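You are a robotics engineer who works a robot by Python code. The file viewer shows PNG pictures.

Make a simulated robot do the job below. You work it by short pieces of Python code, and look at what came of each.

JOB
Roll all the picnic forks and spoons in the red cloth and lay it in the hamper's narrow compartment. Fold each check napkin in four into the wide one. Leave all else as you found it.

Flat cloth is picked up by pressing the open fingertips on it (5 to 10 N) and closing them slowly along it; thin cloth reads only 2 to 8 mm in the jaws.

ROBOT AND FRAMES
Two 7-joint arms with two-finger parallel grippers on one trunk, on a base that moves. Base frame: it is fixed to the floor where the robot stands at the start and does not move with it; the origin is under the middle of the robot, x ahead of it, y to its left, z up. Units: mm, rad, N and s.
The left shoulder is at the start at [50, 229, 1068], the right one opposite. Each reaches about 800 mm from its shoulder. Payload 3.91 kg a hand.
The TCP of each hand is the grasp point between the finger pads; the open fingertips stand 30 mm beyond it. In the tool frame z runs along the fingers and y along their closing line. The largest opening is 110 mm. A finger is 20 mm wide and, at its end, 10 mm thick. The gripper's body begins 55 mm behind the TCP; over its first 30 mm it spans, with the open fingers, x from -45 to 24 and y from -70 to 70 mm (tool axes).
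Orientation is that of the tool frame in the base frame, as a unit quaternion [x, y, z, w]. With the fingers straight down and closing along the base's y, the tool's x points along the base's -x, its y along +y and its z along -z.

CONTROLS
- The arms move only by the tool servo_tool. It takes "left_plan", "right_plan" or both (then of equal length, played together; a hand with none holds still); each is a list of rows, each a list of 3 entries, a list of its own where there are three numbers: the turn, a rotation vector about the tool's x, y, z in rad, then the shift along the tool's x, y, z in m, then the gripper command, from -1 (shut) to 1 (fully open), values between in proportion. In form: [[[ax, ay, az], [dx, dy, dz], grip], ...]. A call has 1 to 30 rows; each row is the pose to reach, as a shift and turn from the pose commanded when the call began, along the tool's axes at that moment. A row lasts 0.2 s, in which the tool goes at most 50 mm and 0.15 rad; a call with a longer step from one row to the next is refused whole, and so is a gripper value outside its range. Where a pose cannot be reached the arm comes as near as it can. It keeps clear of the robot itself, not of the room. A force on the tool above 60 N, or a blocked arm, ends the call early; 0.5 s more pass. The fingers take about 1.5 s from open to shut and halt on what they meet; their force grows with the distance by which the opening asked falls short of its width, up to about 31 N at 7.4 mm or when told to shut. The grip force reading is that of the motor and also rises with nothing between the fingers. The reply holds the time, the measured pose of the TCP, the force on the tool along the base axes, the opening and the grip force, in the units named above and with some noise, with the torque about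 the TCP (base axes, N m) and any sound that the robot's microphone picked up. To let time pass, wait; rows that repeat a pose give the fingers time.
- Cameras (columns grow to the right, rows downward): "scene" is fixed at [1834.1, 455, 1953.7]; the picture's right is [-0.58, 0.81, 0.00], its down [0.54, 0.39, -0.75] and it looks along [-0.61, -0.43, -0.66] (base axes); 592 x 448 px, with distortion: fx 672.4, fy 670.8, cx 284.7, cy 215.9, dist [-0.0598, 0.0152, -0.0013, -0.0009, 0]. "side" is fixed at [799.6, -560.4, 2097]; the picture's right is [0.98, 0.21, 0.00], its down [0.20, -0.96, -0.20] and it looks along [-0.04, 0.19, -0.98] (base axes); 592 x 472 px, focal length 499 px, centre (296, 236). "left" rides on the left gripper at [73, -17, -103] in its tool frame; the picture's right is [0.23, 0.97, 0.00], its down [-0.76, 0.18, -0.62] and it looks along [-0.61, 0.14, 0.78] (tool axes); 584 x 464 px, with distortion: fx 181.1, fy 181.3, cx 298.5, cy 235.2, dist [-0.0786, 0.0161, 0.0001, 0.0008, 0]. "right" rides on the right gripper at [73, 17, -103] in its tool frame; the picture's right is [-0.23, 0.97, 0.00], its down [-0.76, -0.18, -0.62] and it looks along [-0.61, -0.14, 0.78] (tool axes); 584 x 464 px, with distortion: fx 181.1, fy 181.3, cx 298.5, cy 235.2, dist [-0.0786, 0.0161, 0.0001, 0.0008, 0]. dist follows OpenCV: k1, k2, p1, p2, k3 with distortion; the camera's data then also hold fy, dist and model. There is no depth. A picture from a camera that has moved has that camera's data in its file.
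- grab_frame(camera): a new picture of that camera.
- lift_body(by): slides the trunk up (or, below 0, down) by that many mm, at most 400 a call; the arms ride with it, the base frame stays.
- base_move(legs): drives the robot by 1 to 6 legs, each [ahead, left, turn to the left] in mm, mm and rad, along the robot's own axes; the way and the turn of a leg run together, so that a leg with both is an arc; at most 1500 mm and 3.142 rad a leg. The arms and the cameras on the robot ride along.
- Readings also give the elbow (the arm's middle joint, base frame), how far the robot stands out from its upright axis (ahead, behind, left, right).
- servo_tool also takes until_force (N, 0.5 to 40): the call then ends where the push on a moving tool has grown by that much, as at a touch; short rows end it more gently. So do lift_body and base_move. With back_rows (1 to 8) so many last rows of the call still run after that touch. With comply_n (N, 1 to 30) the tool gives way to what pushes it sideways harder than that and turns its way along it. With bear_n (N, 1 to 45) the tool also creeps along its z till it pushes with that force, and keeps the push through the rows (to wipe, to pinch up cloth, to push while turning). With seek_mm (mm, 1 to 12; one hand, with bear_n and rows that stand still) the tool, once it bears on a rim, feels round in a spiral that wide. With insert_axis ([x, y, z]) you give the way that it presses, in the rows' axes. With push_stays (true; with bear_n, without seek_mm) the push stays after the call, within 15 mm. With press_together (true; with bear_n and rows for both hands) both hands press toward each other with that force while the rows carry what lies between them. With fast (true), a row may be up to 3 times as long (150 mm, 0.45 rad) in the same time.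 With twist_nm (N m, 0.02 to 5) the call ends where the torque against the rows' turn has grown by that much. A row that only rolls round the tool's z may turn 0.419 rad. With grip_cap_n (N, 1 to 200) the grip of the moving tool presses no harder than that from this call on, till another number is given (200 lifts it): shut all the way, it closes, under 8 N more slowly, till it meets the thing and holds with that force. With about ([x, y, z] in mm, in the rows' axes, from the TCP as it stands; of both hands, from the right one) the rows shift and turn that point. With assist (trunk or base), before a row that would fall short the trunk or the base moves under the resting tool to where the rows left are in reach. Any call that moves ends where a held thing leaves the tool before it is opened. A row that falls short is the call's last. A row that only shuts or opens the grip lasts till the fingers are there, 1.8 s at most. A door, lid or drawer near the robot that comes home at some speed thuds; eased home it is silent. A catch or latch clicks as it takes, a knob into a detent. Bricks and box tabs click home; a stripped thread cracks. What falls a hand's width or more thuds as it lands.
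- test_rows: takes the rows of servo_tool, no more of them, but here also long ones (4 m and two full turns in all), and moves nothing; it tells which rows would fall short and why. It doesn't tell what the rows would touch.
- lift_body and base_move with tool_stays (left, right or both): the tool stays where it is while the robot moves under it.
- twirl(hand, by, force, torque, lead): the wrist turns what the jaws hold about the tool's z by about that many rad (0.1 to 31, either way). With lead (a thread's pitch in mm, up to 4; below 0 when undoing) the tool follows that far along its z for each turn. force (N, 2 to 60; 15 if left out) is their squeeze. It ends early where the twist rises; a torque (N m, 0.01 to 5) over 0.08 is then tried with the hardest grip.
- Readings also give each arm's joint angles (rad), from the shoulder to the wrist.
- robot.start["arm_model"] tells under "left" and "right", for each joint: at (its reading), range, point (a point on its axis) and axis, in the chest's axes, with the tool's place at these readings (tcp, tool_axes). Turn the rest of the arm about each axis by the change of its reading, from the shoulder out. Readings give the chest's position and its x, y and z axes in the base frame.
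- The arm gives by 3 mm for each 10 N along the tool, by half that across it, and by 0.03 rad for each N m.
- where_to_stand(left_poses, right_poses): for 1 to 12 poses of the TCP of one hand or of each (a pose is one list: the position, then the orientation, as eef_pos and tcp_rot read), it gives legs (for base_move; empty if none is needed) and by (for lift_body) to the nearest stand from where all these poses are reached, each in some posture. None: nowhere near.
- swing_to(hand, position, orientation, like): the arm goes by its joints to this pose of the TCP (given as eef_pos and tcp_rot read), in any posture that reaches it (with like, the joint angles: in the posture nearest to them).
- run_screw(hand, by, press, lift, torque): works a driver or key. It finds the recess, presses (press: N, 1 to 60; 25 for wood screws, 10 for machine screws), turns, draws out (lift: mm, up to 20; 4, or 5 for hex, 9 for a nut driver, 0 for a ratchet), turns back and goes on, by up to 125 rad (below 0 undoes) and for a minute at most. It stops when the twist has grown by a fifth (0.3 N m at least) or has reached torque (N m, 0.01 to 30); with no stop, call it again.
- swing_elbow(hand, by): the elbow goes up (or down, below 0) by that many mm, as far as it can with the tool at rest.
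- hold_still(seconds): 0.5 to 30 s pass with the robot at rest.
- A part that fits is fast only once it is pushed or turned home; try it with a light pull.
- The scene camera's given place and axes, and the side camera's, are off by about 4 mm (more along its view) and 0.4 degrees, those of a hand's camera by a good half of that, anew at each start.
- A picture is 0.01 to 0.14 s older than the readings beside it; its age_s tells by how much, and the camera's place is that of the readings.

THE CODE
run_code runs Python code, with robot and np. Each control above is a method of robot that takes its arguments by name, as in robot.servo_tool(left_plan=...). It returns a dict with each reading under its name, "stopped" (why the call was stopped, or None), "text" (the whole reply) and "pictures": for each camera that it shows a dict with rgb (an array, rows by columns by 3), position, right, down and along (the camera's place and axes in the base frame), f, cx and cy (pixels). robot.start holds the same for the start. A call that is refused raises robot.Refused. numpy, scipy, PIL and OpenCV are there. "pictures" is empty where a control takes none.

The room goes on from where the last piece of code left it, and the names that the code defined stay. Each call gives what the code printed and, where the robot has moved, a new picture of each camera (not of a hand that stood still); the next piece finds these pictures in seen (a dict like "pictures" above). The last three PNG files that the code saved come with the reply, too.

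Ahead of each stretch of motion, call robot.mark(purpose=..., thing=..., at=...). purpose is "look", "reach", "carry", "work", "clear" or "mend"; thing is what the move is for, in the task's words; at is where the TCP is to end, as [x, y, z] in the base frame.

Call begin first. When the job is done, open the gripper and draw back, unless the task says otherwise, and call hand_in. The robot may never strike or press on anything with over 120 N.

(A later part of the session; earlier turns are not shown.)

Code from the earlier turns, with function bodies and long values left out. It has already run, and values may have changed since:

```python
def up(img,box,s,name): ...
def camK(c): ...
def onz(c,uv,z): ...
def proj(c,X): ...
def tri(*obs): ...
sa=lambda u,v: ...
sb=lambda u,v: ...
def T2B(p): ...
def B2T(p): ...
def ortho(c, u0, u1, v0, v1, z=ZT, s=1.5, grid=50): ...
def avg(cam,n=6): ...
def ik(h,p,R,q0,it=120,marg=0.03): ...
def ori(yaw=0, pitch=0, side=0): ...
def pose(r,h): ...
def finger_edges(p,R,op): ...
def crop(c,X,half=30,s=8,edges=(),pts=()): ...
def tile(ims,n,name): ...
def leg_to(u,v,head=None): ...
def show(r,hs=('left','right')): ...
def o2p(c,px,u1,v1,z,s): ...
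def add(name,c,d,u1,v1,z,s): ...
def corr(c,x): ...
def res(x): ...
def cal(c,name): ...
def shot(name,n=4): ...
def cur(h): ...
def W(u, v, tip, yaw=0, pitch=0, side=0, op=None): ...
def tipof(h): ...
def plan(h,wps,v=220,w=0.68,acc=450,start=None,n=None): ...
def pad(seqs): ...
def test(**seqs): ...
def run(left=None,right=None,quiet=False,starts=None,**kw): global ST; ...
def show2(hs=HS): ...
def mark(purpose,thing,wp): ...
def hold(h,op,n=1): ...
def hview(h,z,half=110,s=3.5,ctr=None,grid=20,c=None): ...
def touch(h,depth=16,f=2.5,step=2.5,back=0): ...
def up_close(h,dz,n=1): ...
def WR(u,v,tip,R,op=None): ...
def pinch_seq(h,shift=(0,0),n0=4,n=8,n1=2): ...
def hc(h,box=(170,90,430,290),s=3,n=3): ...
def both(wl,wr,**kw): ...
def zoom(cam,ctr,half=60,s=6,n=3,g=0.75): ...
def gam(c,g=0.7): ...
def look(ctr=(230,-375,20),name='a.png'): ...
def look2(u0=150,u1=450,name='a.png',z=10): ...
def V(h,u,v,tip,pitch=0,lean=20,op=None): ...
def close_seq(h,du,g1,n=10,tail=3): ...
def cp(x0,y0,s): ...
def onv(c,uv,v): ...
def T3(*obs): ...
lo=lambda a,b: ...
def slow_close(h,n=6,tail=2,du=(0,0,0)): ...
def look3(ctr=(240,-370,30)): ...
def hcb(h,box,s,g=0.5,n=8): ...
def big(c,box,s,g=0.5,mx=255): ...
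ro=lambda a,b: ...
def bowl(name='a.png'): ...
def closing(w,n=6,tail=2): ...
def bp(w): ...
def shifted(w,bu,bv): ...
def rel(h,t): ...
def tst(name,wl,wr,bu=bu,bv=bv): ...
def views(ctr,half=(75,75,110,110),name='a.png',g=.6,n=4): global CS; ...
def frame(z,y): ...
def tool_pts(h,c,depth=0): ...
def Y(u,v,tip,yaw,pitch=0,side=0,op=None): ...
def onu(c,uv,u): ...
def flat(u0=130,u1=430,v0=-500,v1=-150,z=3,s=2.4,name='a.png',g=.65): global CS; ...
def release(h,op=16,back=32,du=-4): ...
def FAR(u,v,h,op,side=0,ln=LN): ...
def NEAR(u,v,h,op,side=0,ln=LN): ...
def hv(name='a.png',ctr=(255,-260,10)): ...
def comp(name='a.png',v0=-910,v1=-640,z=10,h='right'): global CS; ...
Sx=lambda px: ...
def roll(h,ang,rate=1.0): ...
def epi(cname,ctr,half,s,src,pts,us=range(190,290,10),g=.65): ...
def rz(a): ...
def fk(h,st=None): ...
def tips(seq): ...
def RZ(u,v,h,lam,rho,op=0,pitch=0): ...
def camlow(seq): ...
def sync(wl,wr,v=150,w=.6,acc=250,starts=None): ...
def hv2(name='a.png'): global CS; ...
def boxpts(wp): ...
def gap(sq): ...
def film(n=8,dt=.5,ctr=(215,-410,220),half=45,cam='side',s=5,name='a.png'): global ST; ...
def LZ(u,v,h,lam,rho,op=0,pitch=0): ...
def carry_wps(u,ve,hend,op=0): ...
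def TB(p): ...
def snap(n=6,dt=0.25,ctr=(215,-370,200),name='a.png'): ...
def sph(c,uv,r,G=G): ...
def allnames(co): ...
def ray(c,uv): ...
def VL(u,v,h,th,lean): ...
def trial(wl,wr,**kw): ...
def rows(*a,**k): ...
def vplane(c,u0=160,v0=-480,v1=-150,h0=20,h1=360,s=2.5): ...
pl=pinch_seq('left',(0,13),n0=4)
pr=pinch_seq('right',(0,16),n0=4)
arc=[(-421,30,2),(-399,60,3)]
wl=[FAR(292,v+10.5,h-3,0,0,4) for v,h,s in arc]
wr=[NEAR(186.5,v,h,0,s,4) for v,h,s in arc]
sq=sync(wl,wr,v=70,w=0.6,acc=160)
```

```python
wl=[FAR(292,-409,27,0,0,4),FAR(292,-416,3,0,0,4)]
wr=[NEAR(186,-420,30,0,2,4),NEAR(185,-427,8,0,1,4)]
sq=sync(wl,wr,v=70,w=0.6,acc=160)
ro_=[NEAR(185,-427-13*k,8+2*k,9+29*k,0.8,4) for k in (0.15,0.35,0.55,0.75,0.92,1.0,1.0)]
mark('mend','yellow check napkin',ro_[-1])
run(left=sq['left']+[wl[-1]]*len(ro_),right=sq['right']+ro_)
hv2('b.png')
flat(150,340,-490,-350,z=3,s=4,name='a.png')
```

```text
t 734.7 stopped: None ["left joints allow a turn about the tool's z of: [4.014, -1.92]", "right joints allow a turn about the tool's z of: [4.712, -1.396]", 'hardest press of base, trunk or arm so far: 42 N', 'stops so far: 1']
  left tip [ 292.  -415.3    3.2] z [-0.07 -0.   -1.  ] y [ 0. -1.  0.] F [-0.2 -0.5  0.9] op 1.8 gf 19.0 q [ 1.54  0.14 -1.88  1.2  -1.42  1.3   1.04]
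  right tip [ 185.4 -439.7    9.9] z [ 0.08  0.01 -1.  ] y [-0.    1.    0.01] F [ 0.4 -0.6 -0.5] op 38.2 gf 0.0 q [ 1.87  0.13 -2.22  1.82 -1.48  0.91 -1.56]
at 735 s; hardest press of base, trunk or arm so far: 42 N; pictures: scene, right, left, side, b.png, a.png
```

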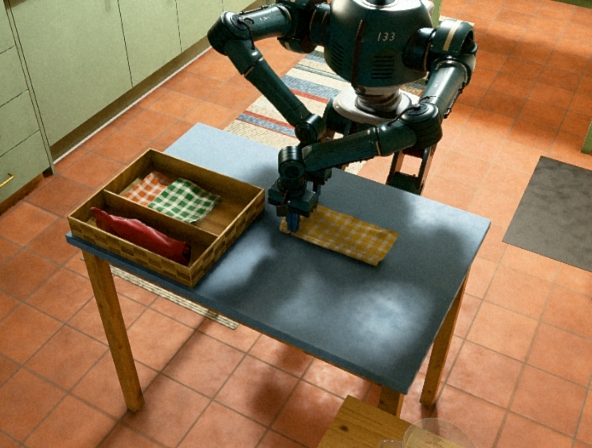

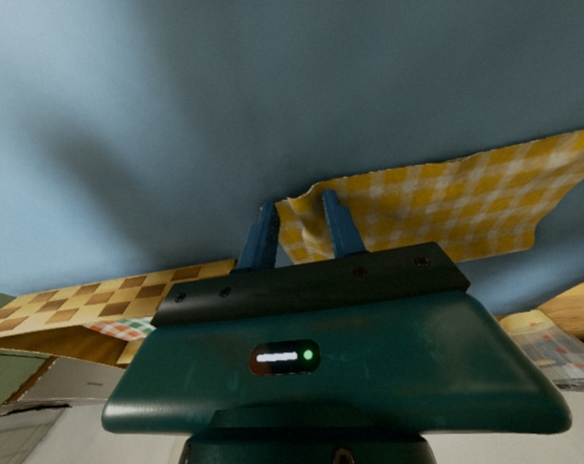

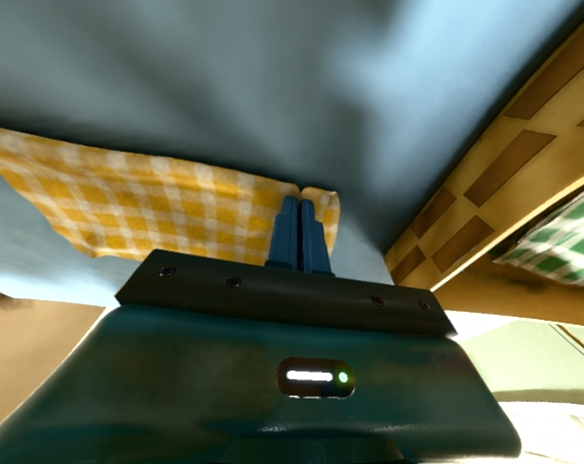

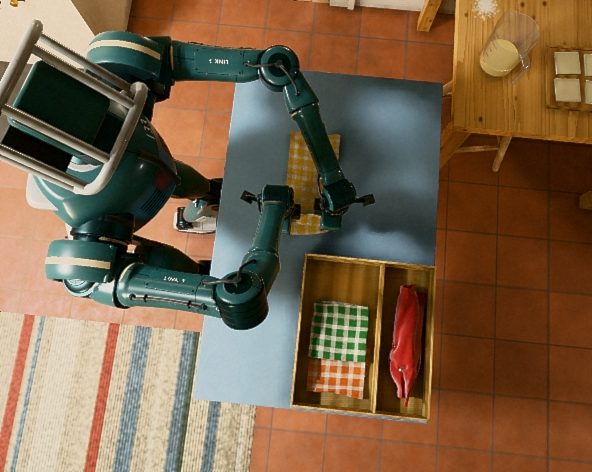

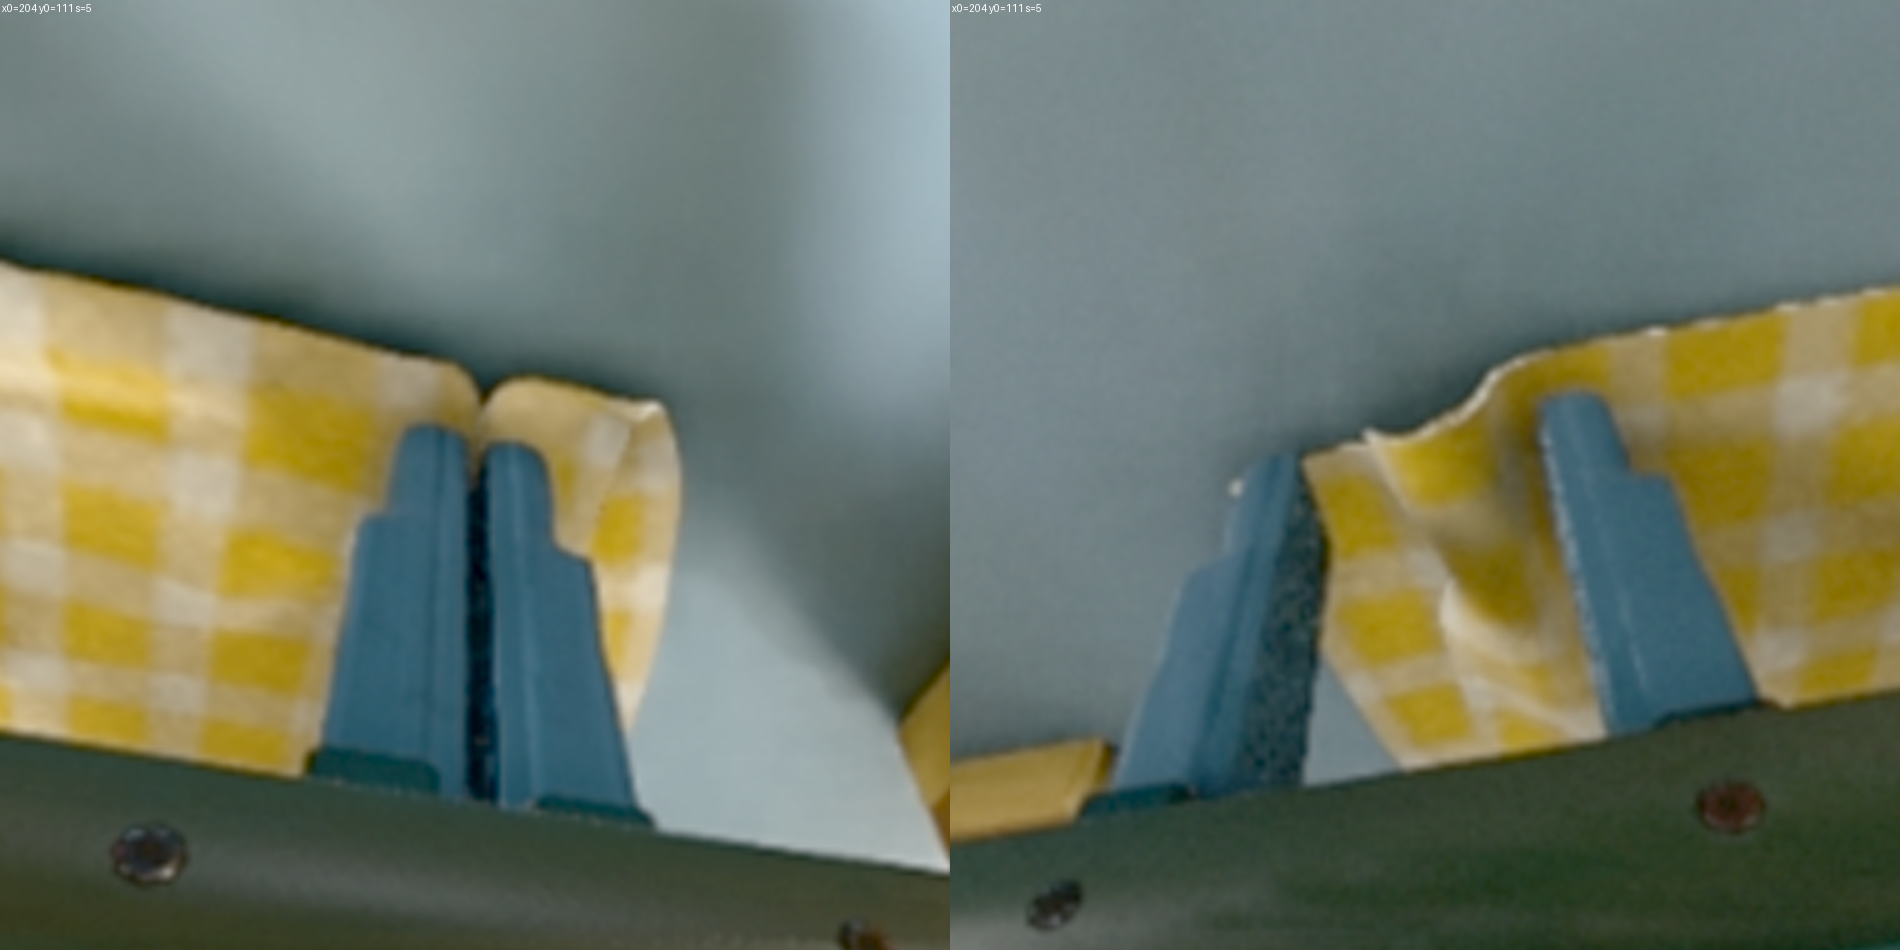

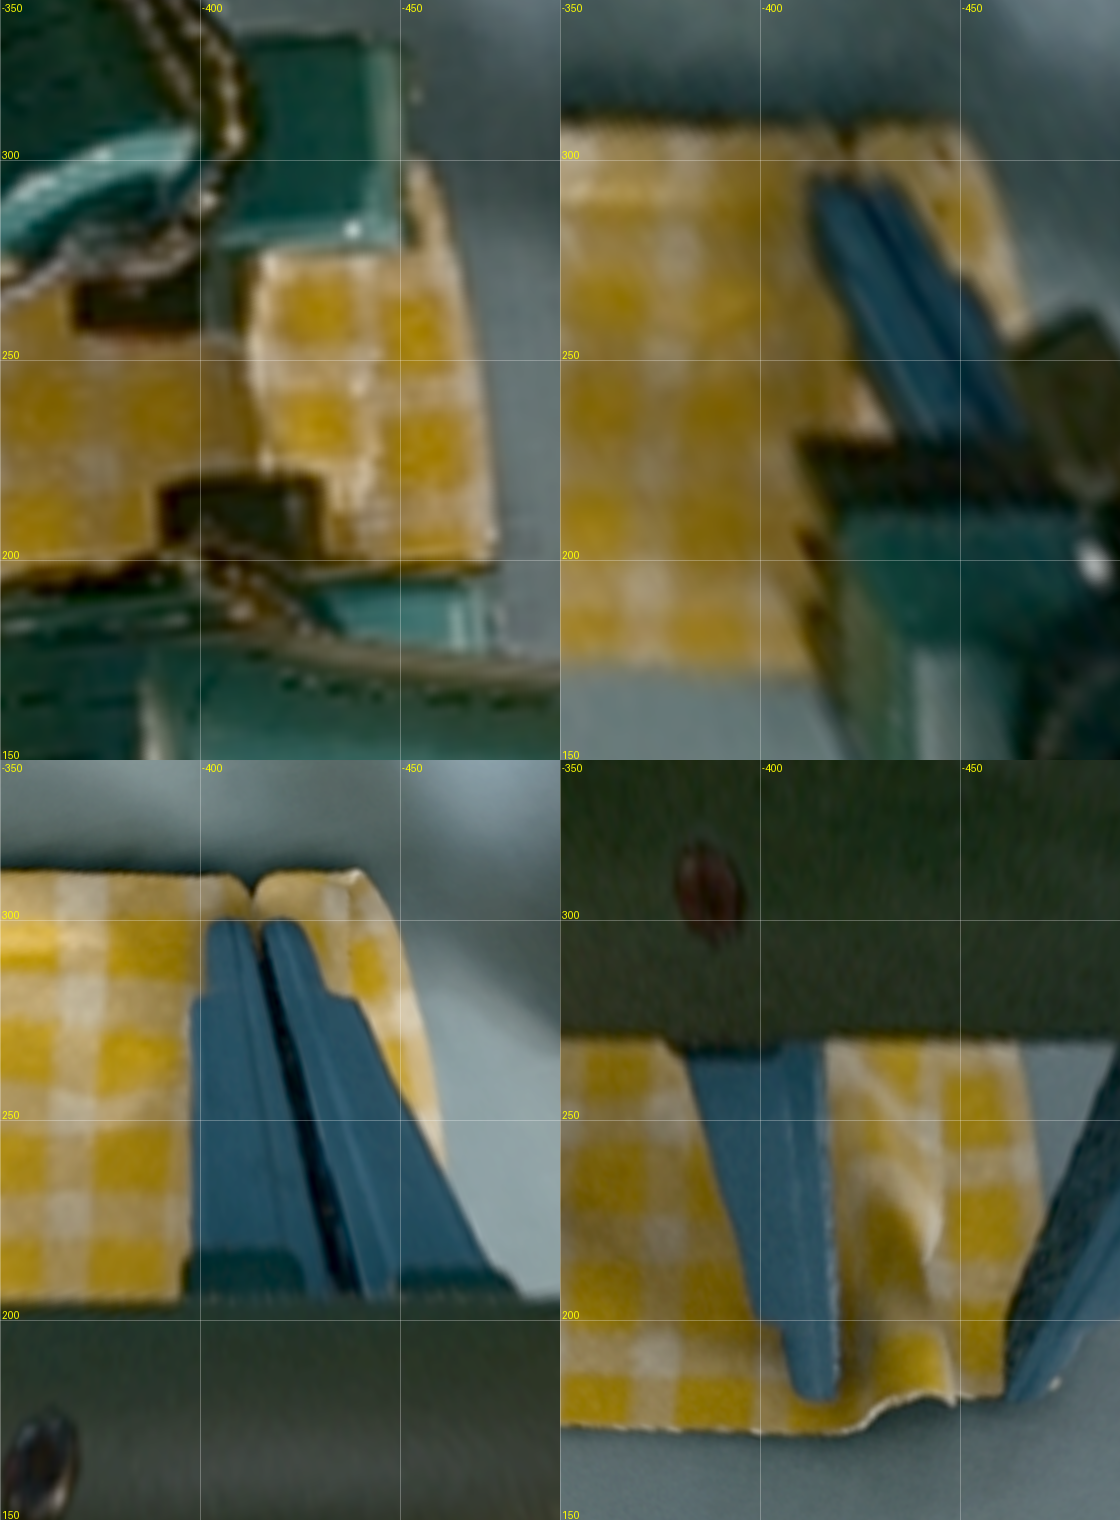

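```python
wl=[FAR(292,-415.5,3,0,0,7.5)]
wr=[NEAR(190,-441,12,38,1,3.5),NEAR(196,-442.5,6,38,1.0,3)]
sq=sync(wl,wr,v=40,w=0.3,acc=120)
print(gap(sq))
mark('mend','yellow check napkin',wr[-1])
run(**sq,grip_cap_n=200)
pr=pinch_seq('right',(0,16),n0=4,n1=3)
run(right=pr,bear_n=9)
hv2('b.png')
flat(150,340,-490,-350,z=3,s=4,name='a.png')
```

```text
Traceback (most recent call last):
  File "code279", line 3, in <module>
    sq=sync(wl,wr,v=40,w=0.3,acc=120)
  File "code173", line 11, in sync
    fp=PchipInterpolator(s,Ps);fr=Slerp(s,RR);F[h]=(fp,fr,Gs);rr=fr(ss);tc=fp(ss)-30*rr.as_matrix()[:,:,2]
ValueError: The length of `y` along `axis`=0 doesn't match the length of `x`
at 735 s; hardest press of base, trunk or arm so far: 42 N; pictures: none, as the robot has not moved
```

```python
wl=[FAR(292,-415.5,3,0,0,6),FAR(292,-415.5,3,0,0,7.5)]
wr=[NEAR(190,-441,12,38,1,3.5),NEAR(196,-442.5,6,38,1.0,3)]
sq=sync(wl,wr,v=40,w=0.3,acc=120)
g=gap(sq); print(g); assert min(g)>=18
mark('mend','yellow check napkin',wr[-1])
run(**sq,grip_cap_n=200)
pr=pinch_seq('right',(0,16),n0=4,n1=3)
run(right=pr,bear_n=9)
hv2('b.png')
flat(150,340,-490,-350,z=3,s=4,name='a.png')
```

```text
[28, 24, 23]
t 735.8 stopped: None ["left joints allow a turn about the tool's z of: [3.84, -2.094]", "right joints allow a turn about the tool's z of: [4.887, -1.222]", 'hardest press of base, trunk or arm so far: 42 N', 'stops so far: 1']
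  left tip [ 292.8 -416.2    2.8] z [-0.13 -0.   -0.99] y [ 0. -1.  0.] F [ 0.1 -0.6  1. ] op 1.8 gf 30.9 q [ 1.52  0.11 -1.86  1.11 -1.37  1.35  0.97]
  right tip [ 195.  -442.8    6.1] z [ 0.05  0.02 -1.  ] y [-0.    1.    0.02] F [ 0.2 -0.6 -0.2] op 38.2 gf 0.1 q [ 1.84  0.15 -2.22  1.77 -1.44  0.92 -1.64]
t 738.9 stopped: None ["right joints allow a turn about the tool's z of: [4.887, -1.222]", 'hardest press of base, trunk or arm so far: 42 N', 'stops so far: 1']
  right tip [ 196.4 -426.8    1.7] z [ 0.05  0.01 -1.  ] y [-0.    1.    0.01] F [ 0.9 -2.8  8.9] op 8.6 gf 29.8 q [ 1.82  0.1  -2.2   1.72 -1.43  0.93 -1.64]
at 739 s; hardest press of base, trunk or arm so far: 42 N; pictures: scene, right, left, side, b.png, a.png
```

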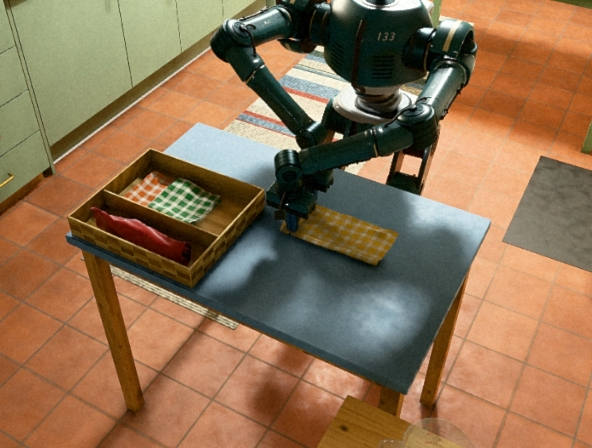

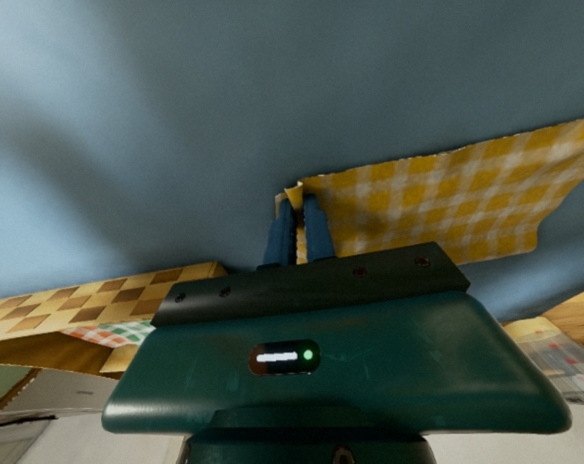

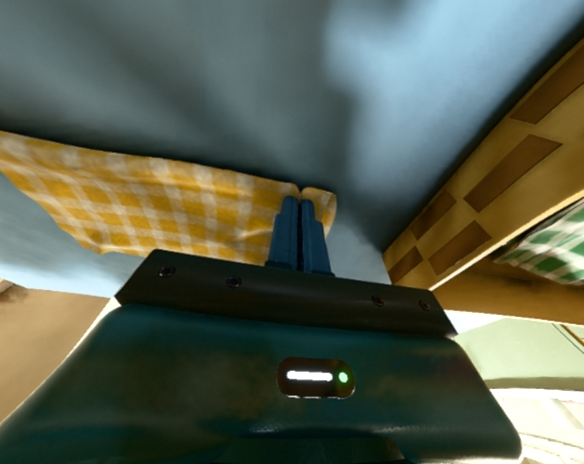

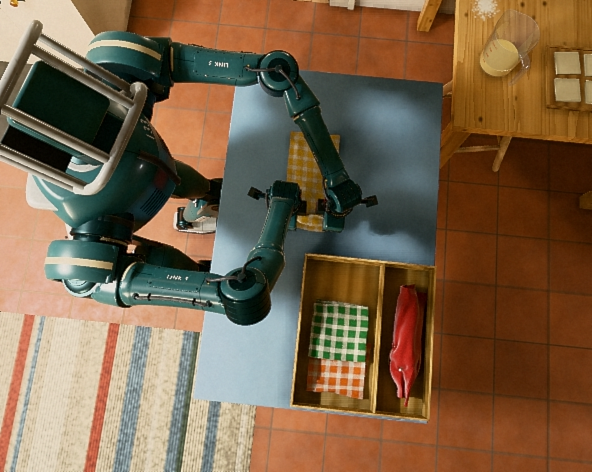

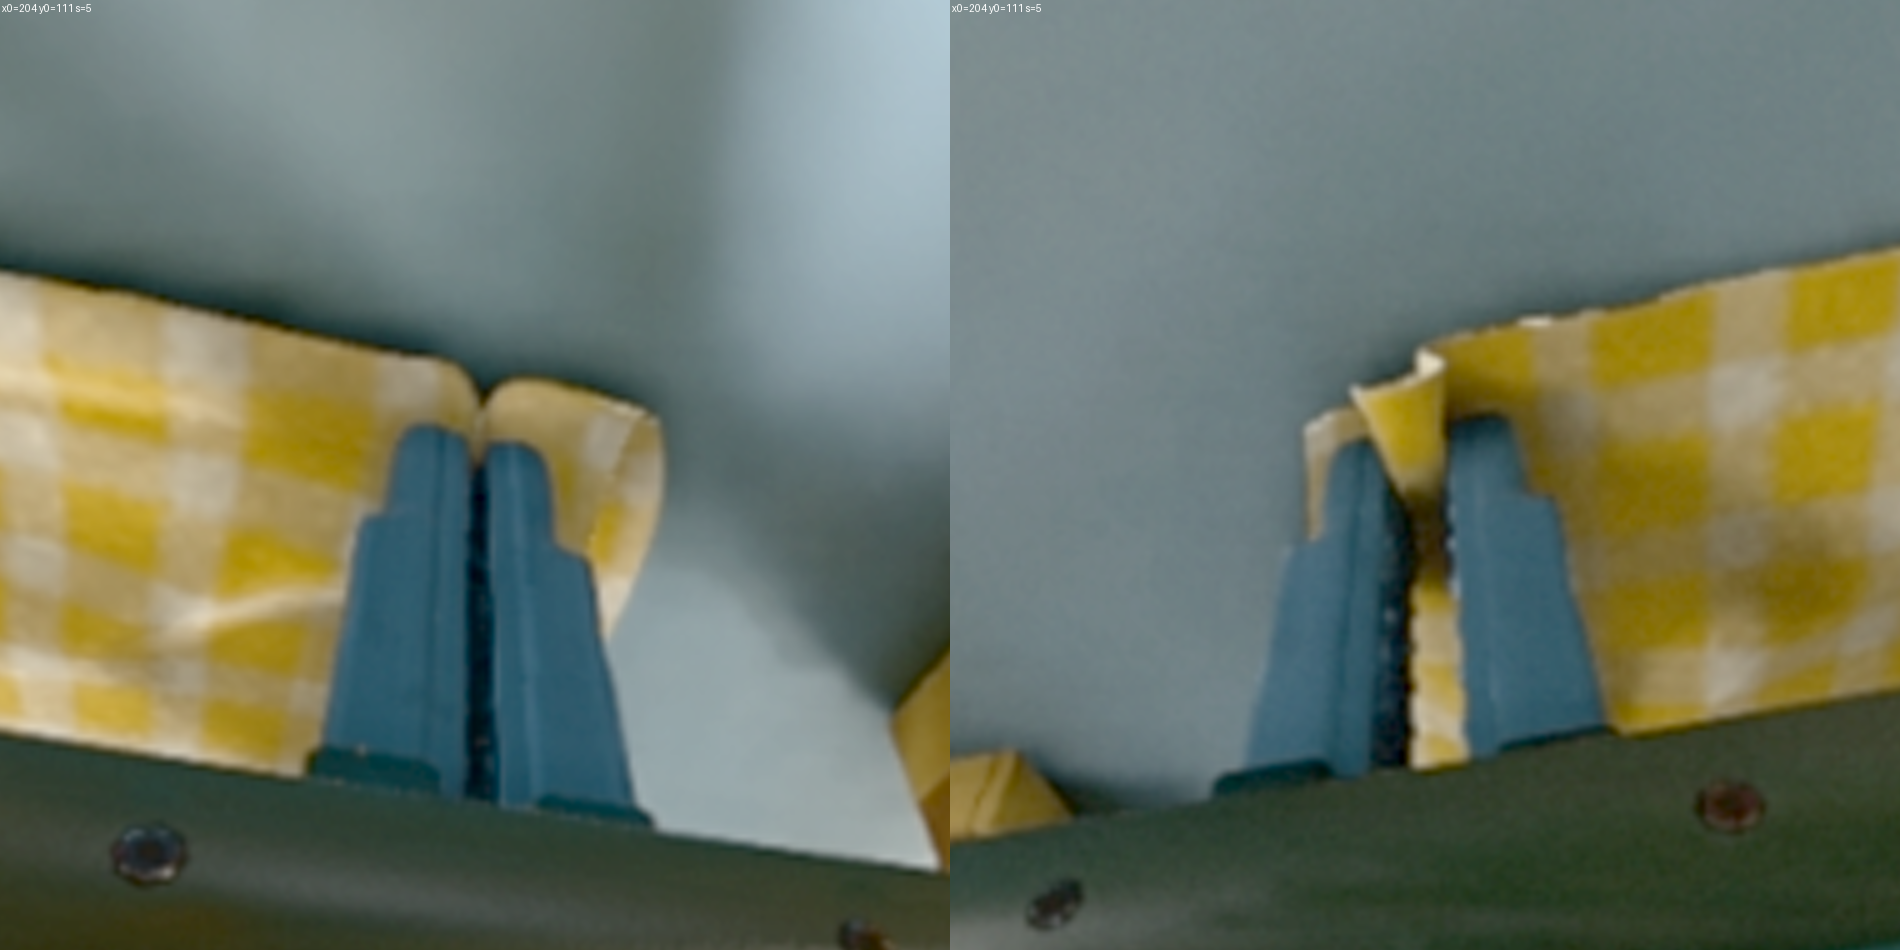

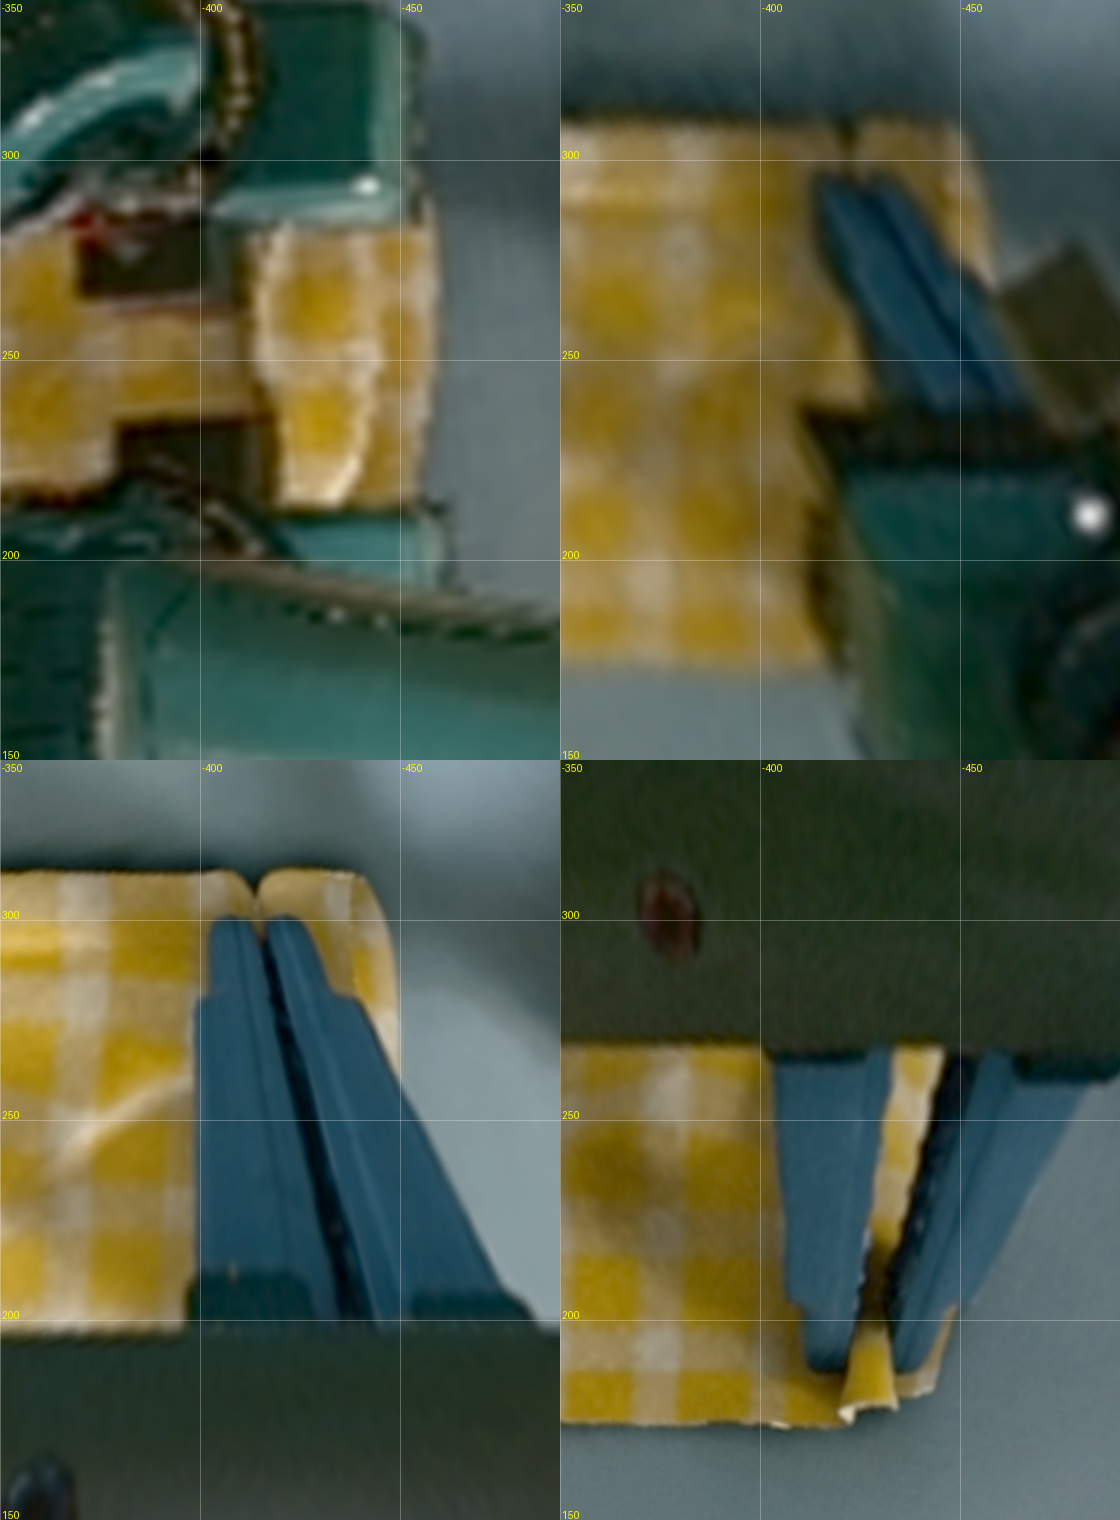

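```python
ro_=[NEAR(196,-427-13*k,2+3*k,9+29*k,1.0,3) for k in (0.15,0.35,0.55,0.75,0.92,1.0)]
ro_+=[NEAR(196,v,h,op,1.0,3) for v,h,op in ((-440.5,10,38),(-442,17,37),(-446,21,35),(-450,21,34))]
mark('mend','yellow check napkin',ro_[-1])
run(right=ro_)
hv2('b.png')
flat(150,300,-490,-380,z=3,s=5,name='a.png')
```

```text
t 741.5 stopped: None ["right joints allow a turn about the tool's z of: [4.887, -1.222]", 'hardest press of base, trunk or arm so far: 42 N', 'stops so far: 1']
  right tip [ 195.5 -450.    17.4] z [ 0.05  0.02 -1.  ] y [0.   1.   0.02] F [ 0.2 -0.5 -0.3] op 32.8 gf 0.0 q [ 1.86  0.19 -2.2   1.8  -1.43  0.94 -1.66]
at 742 s; hardest press of base, trunk or arm so far: 42 N; pictures: scene, right, side, b.png, a.png
```

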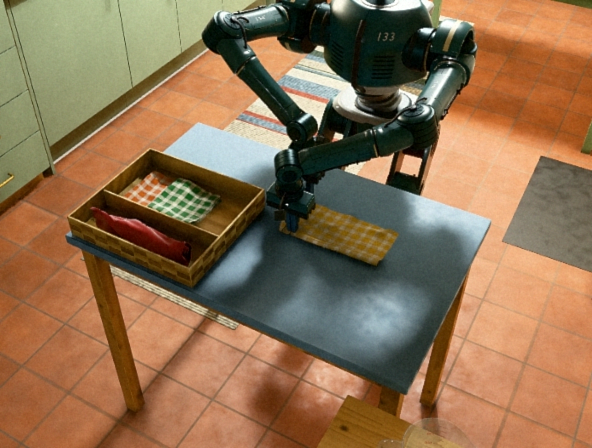

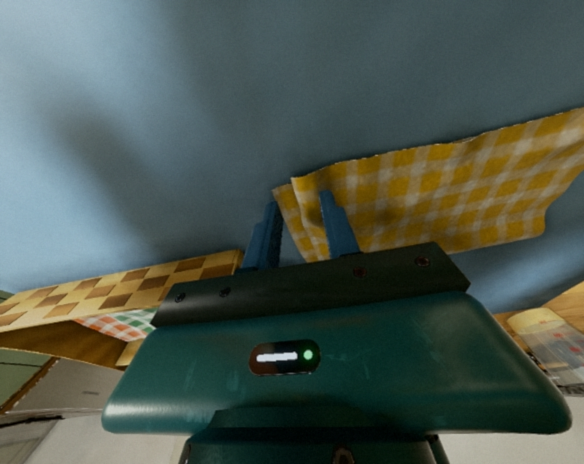

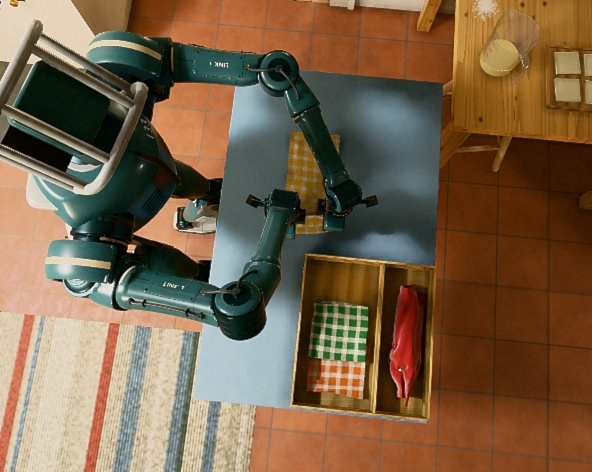

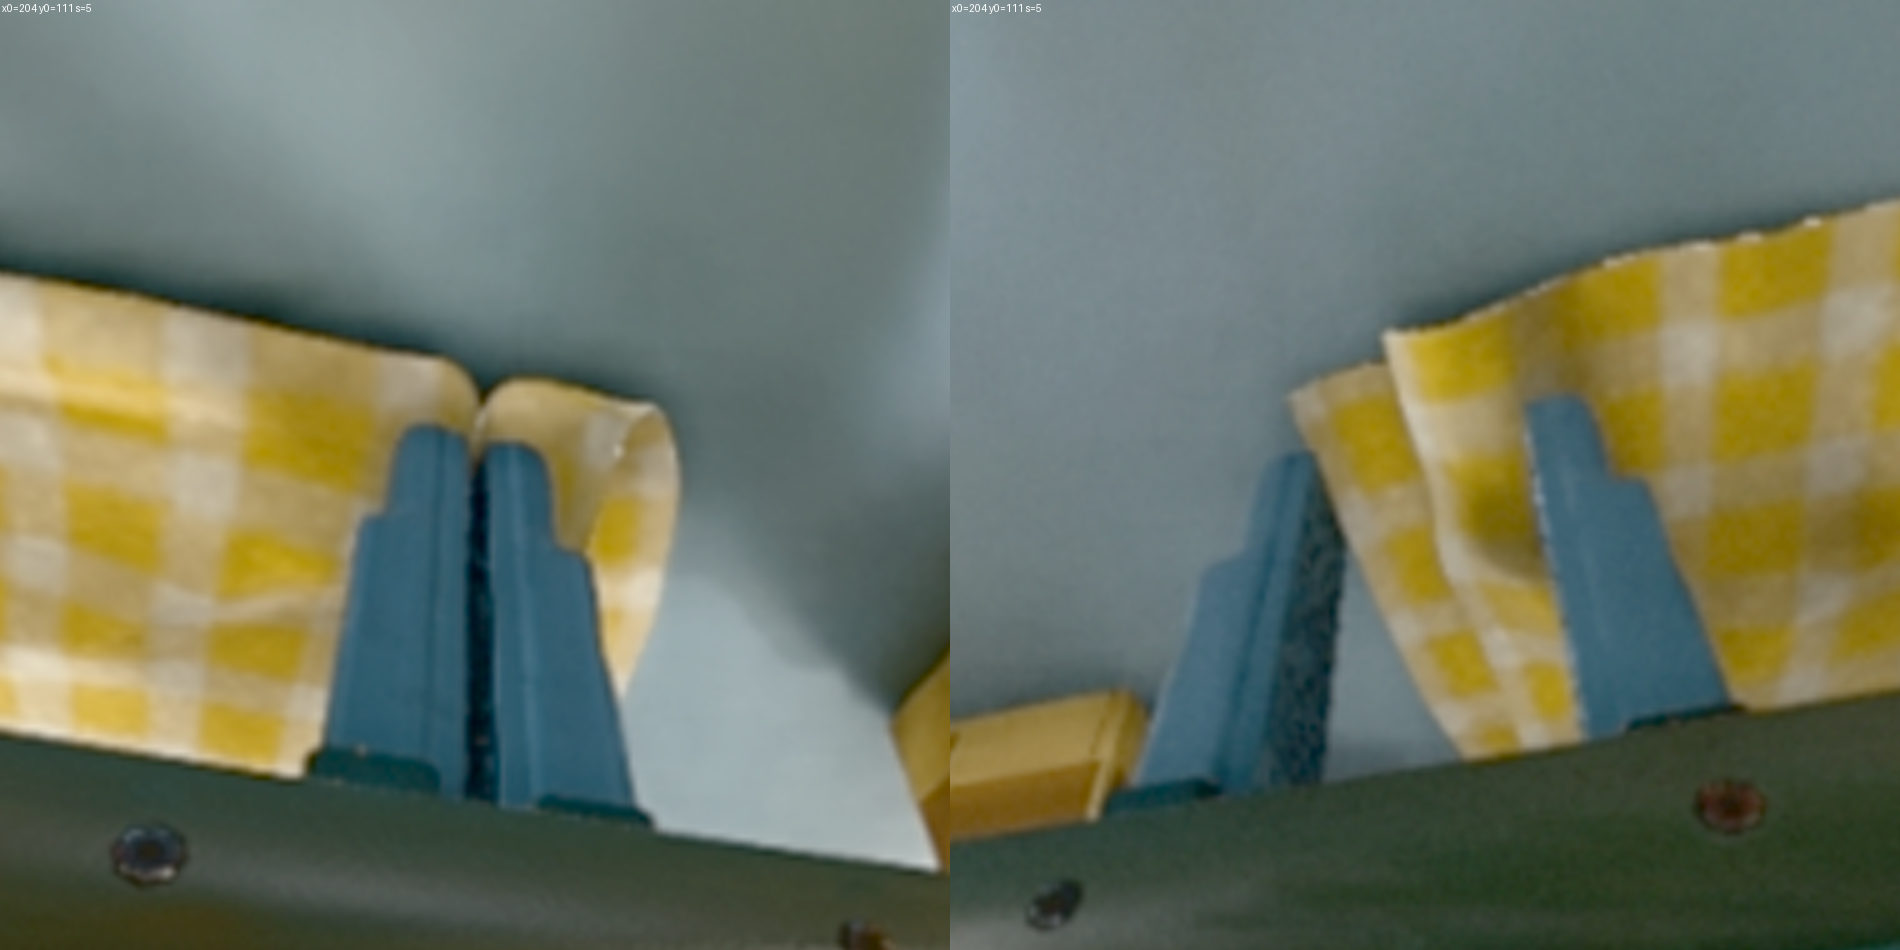

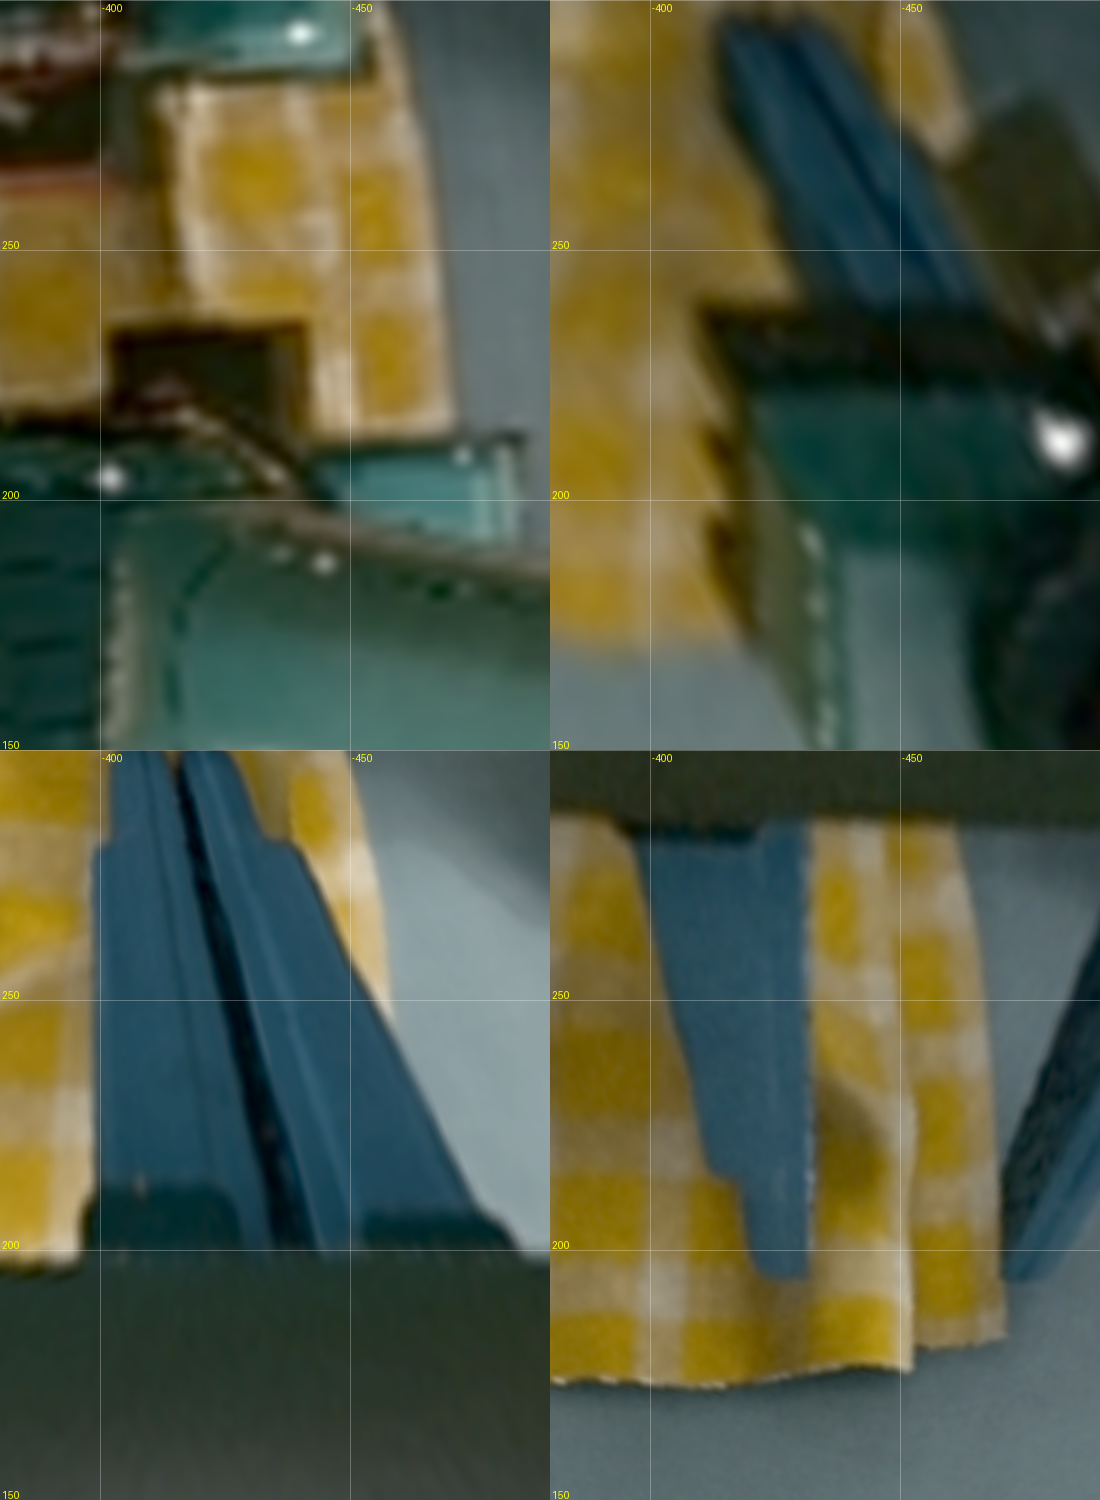

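```python
t_=tipof('right'); print(t_)
sr=[NEAR(196,v,h,op,1.2,3) for v,h,op in ((-451.5,19,28),(-452.5,17,25),(-452.5,12,25),(-452.5,7.5,25),(-452.5,6,25))]
mark('mend','yellow check napkin',sr[-1])
run(right=sr)
hv2('b.png')
flat(160,260,-490,-400,z=3,s=7,name='a.png')
```

```text
[ 195.55 -450.04   17.44]
t 742.8 stopped: None ["right joints allow a turn about the tool's z of: [4.712, -1.222]", 'hardest press of base, trunk or arm so far: 42 N', 'stops so far: 1']
  right tip [ 195.9 -453.1    5.8] z [ 0.06  0.02 -1.  ] y [-0.    1.    0.02] F [ 0.2 -0.6 -0.4] op 24.7 gf 0.1 q [ 1.84  0.18 -2.22  1.8  -1.47  0.92 -1.64]
at 743 s; hardest press of base, trunk or arm so far: 42 N; pictures: scene, right, side, b.png, a.png
```

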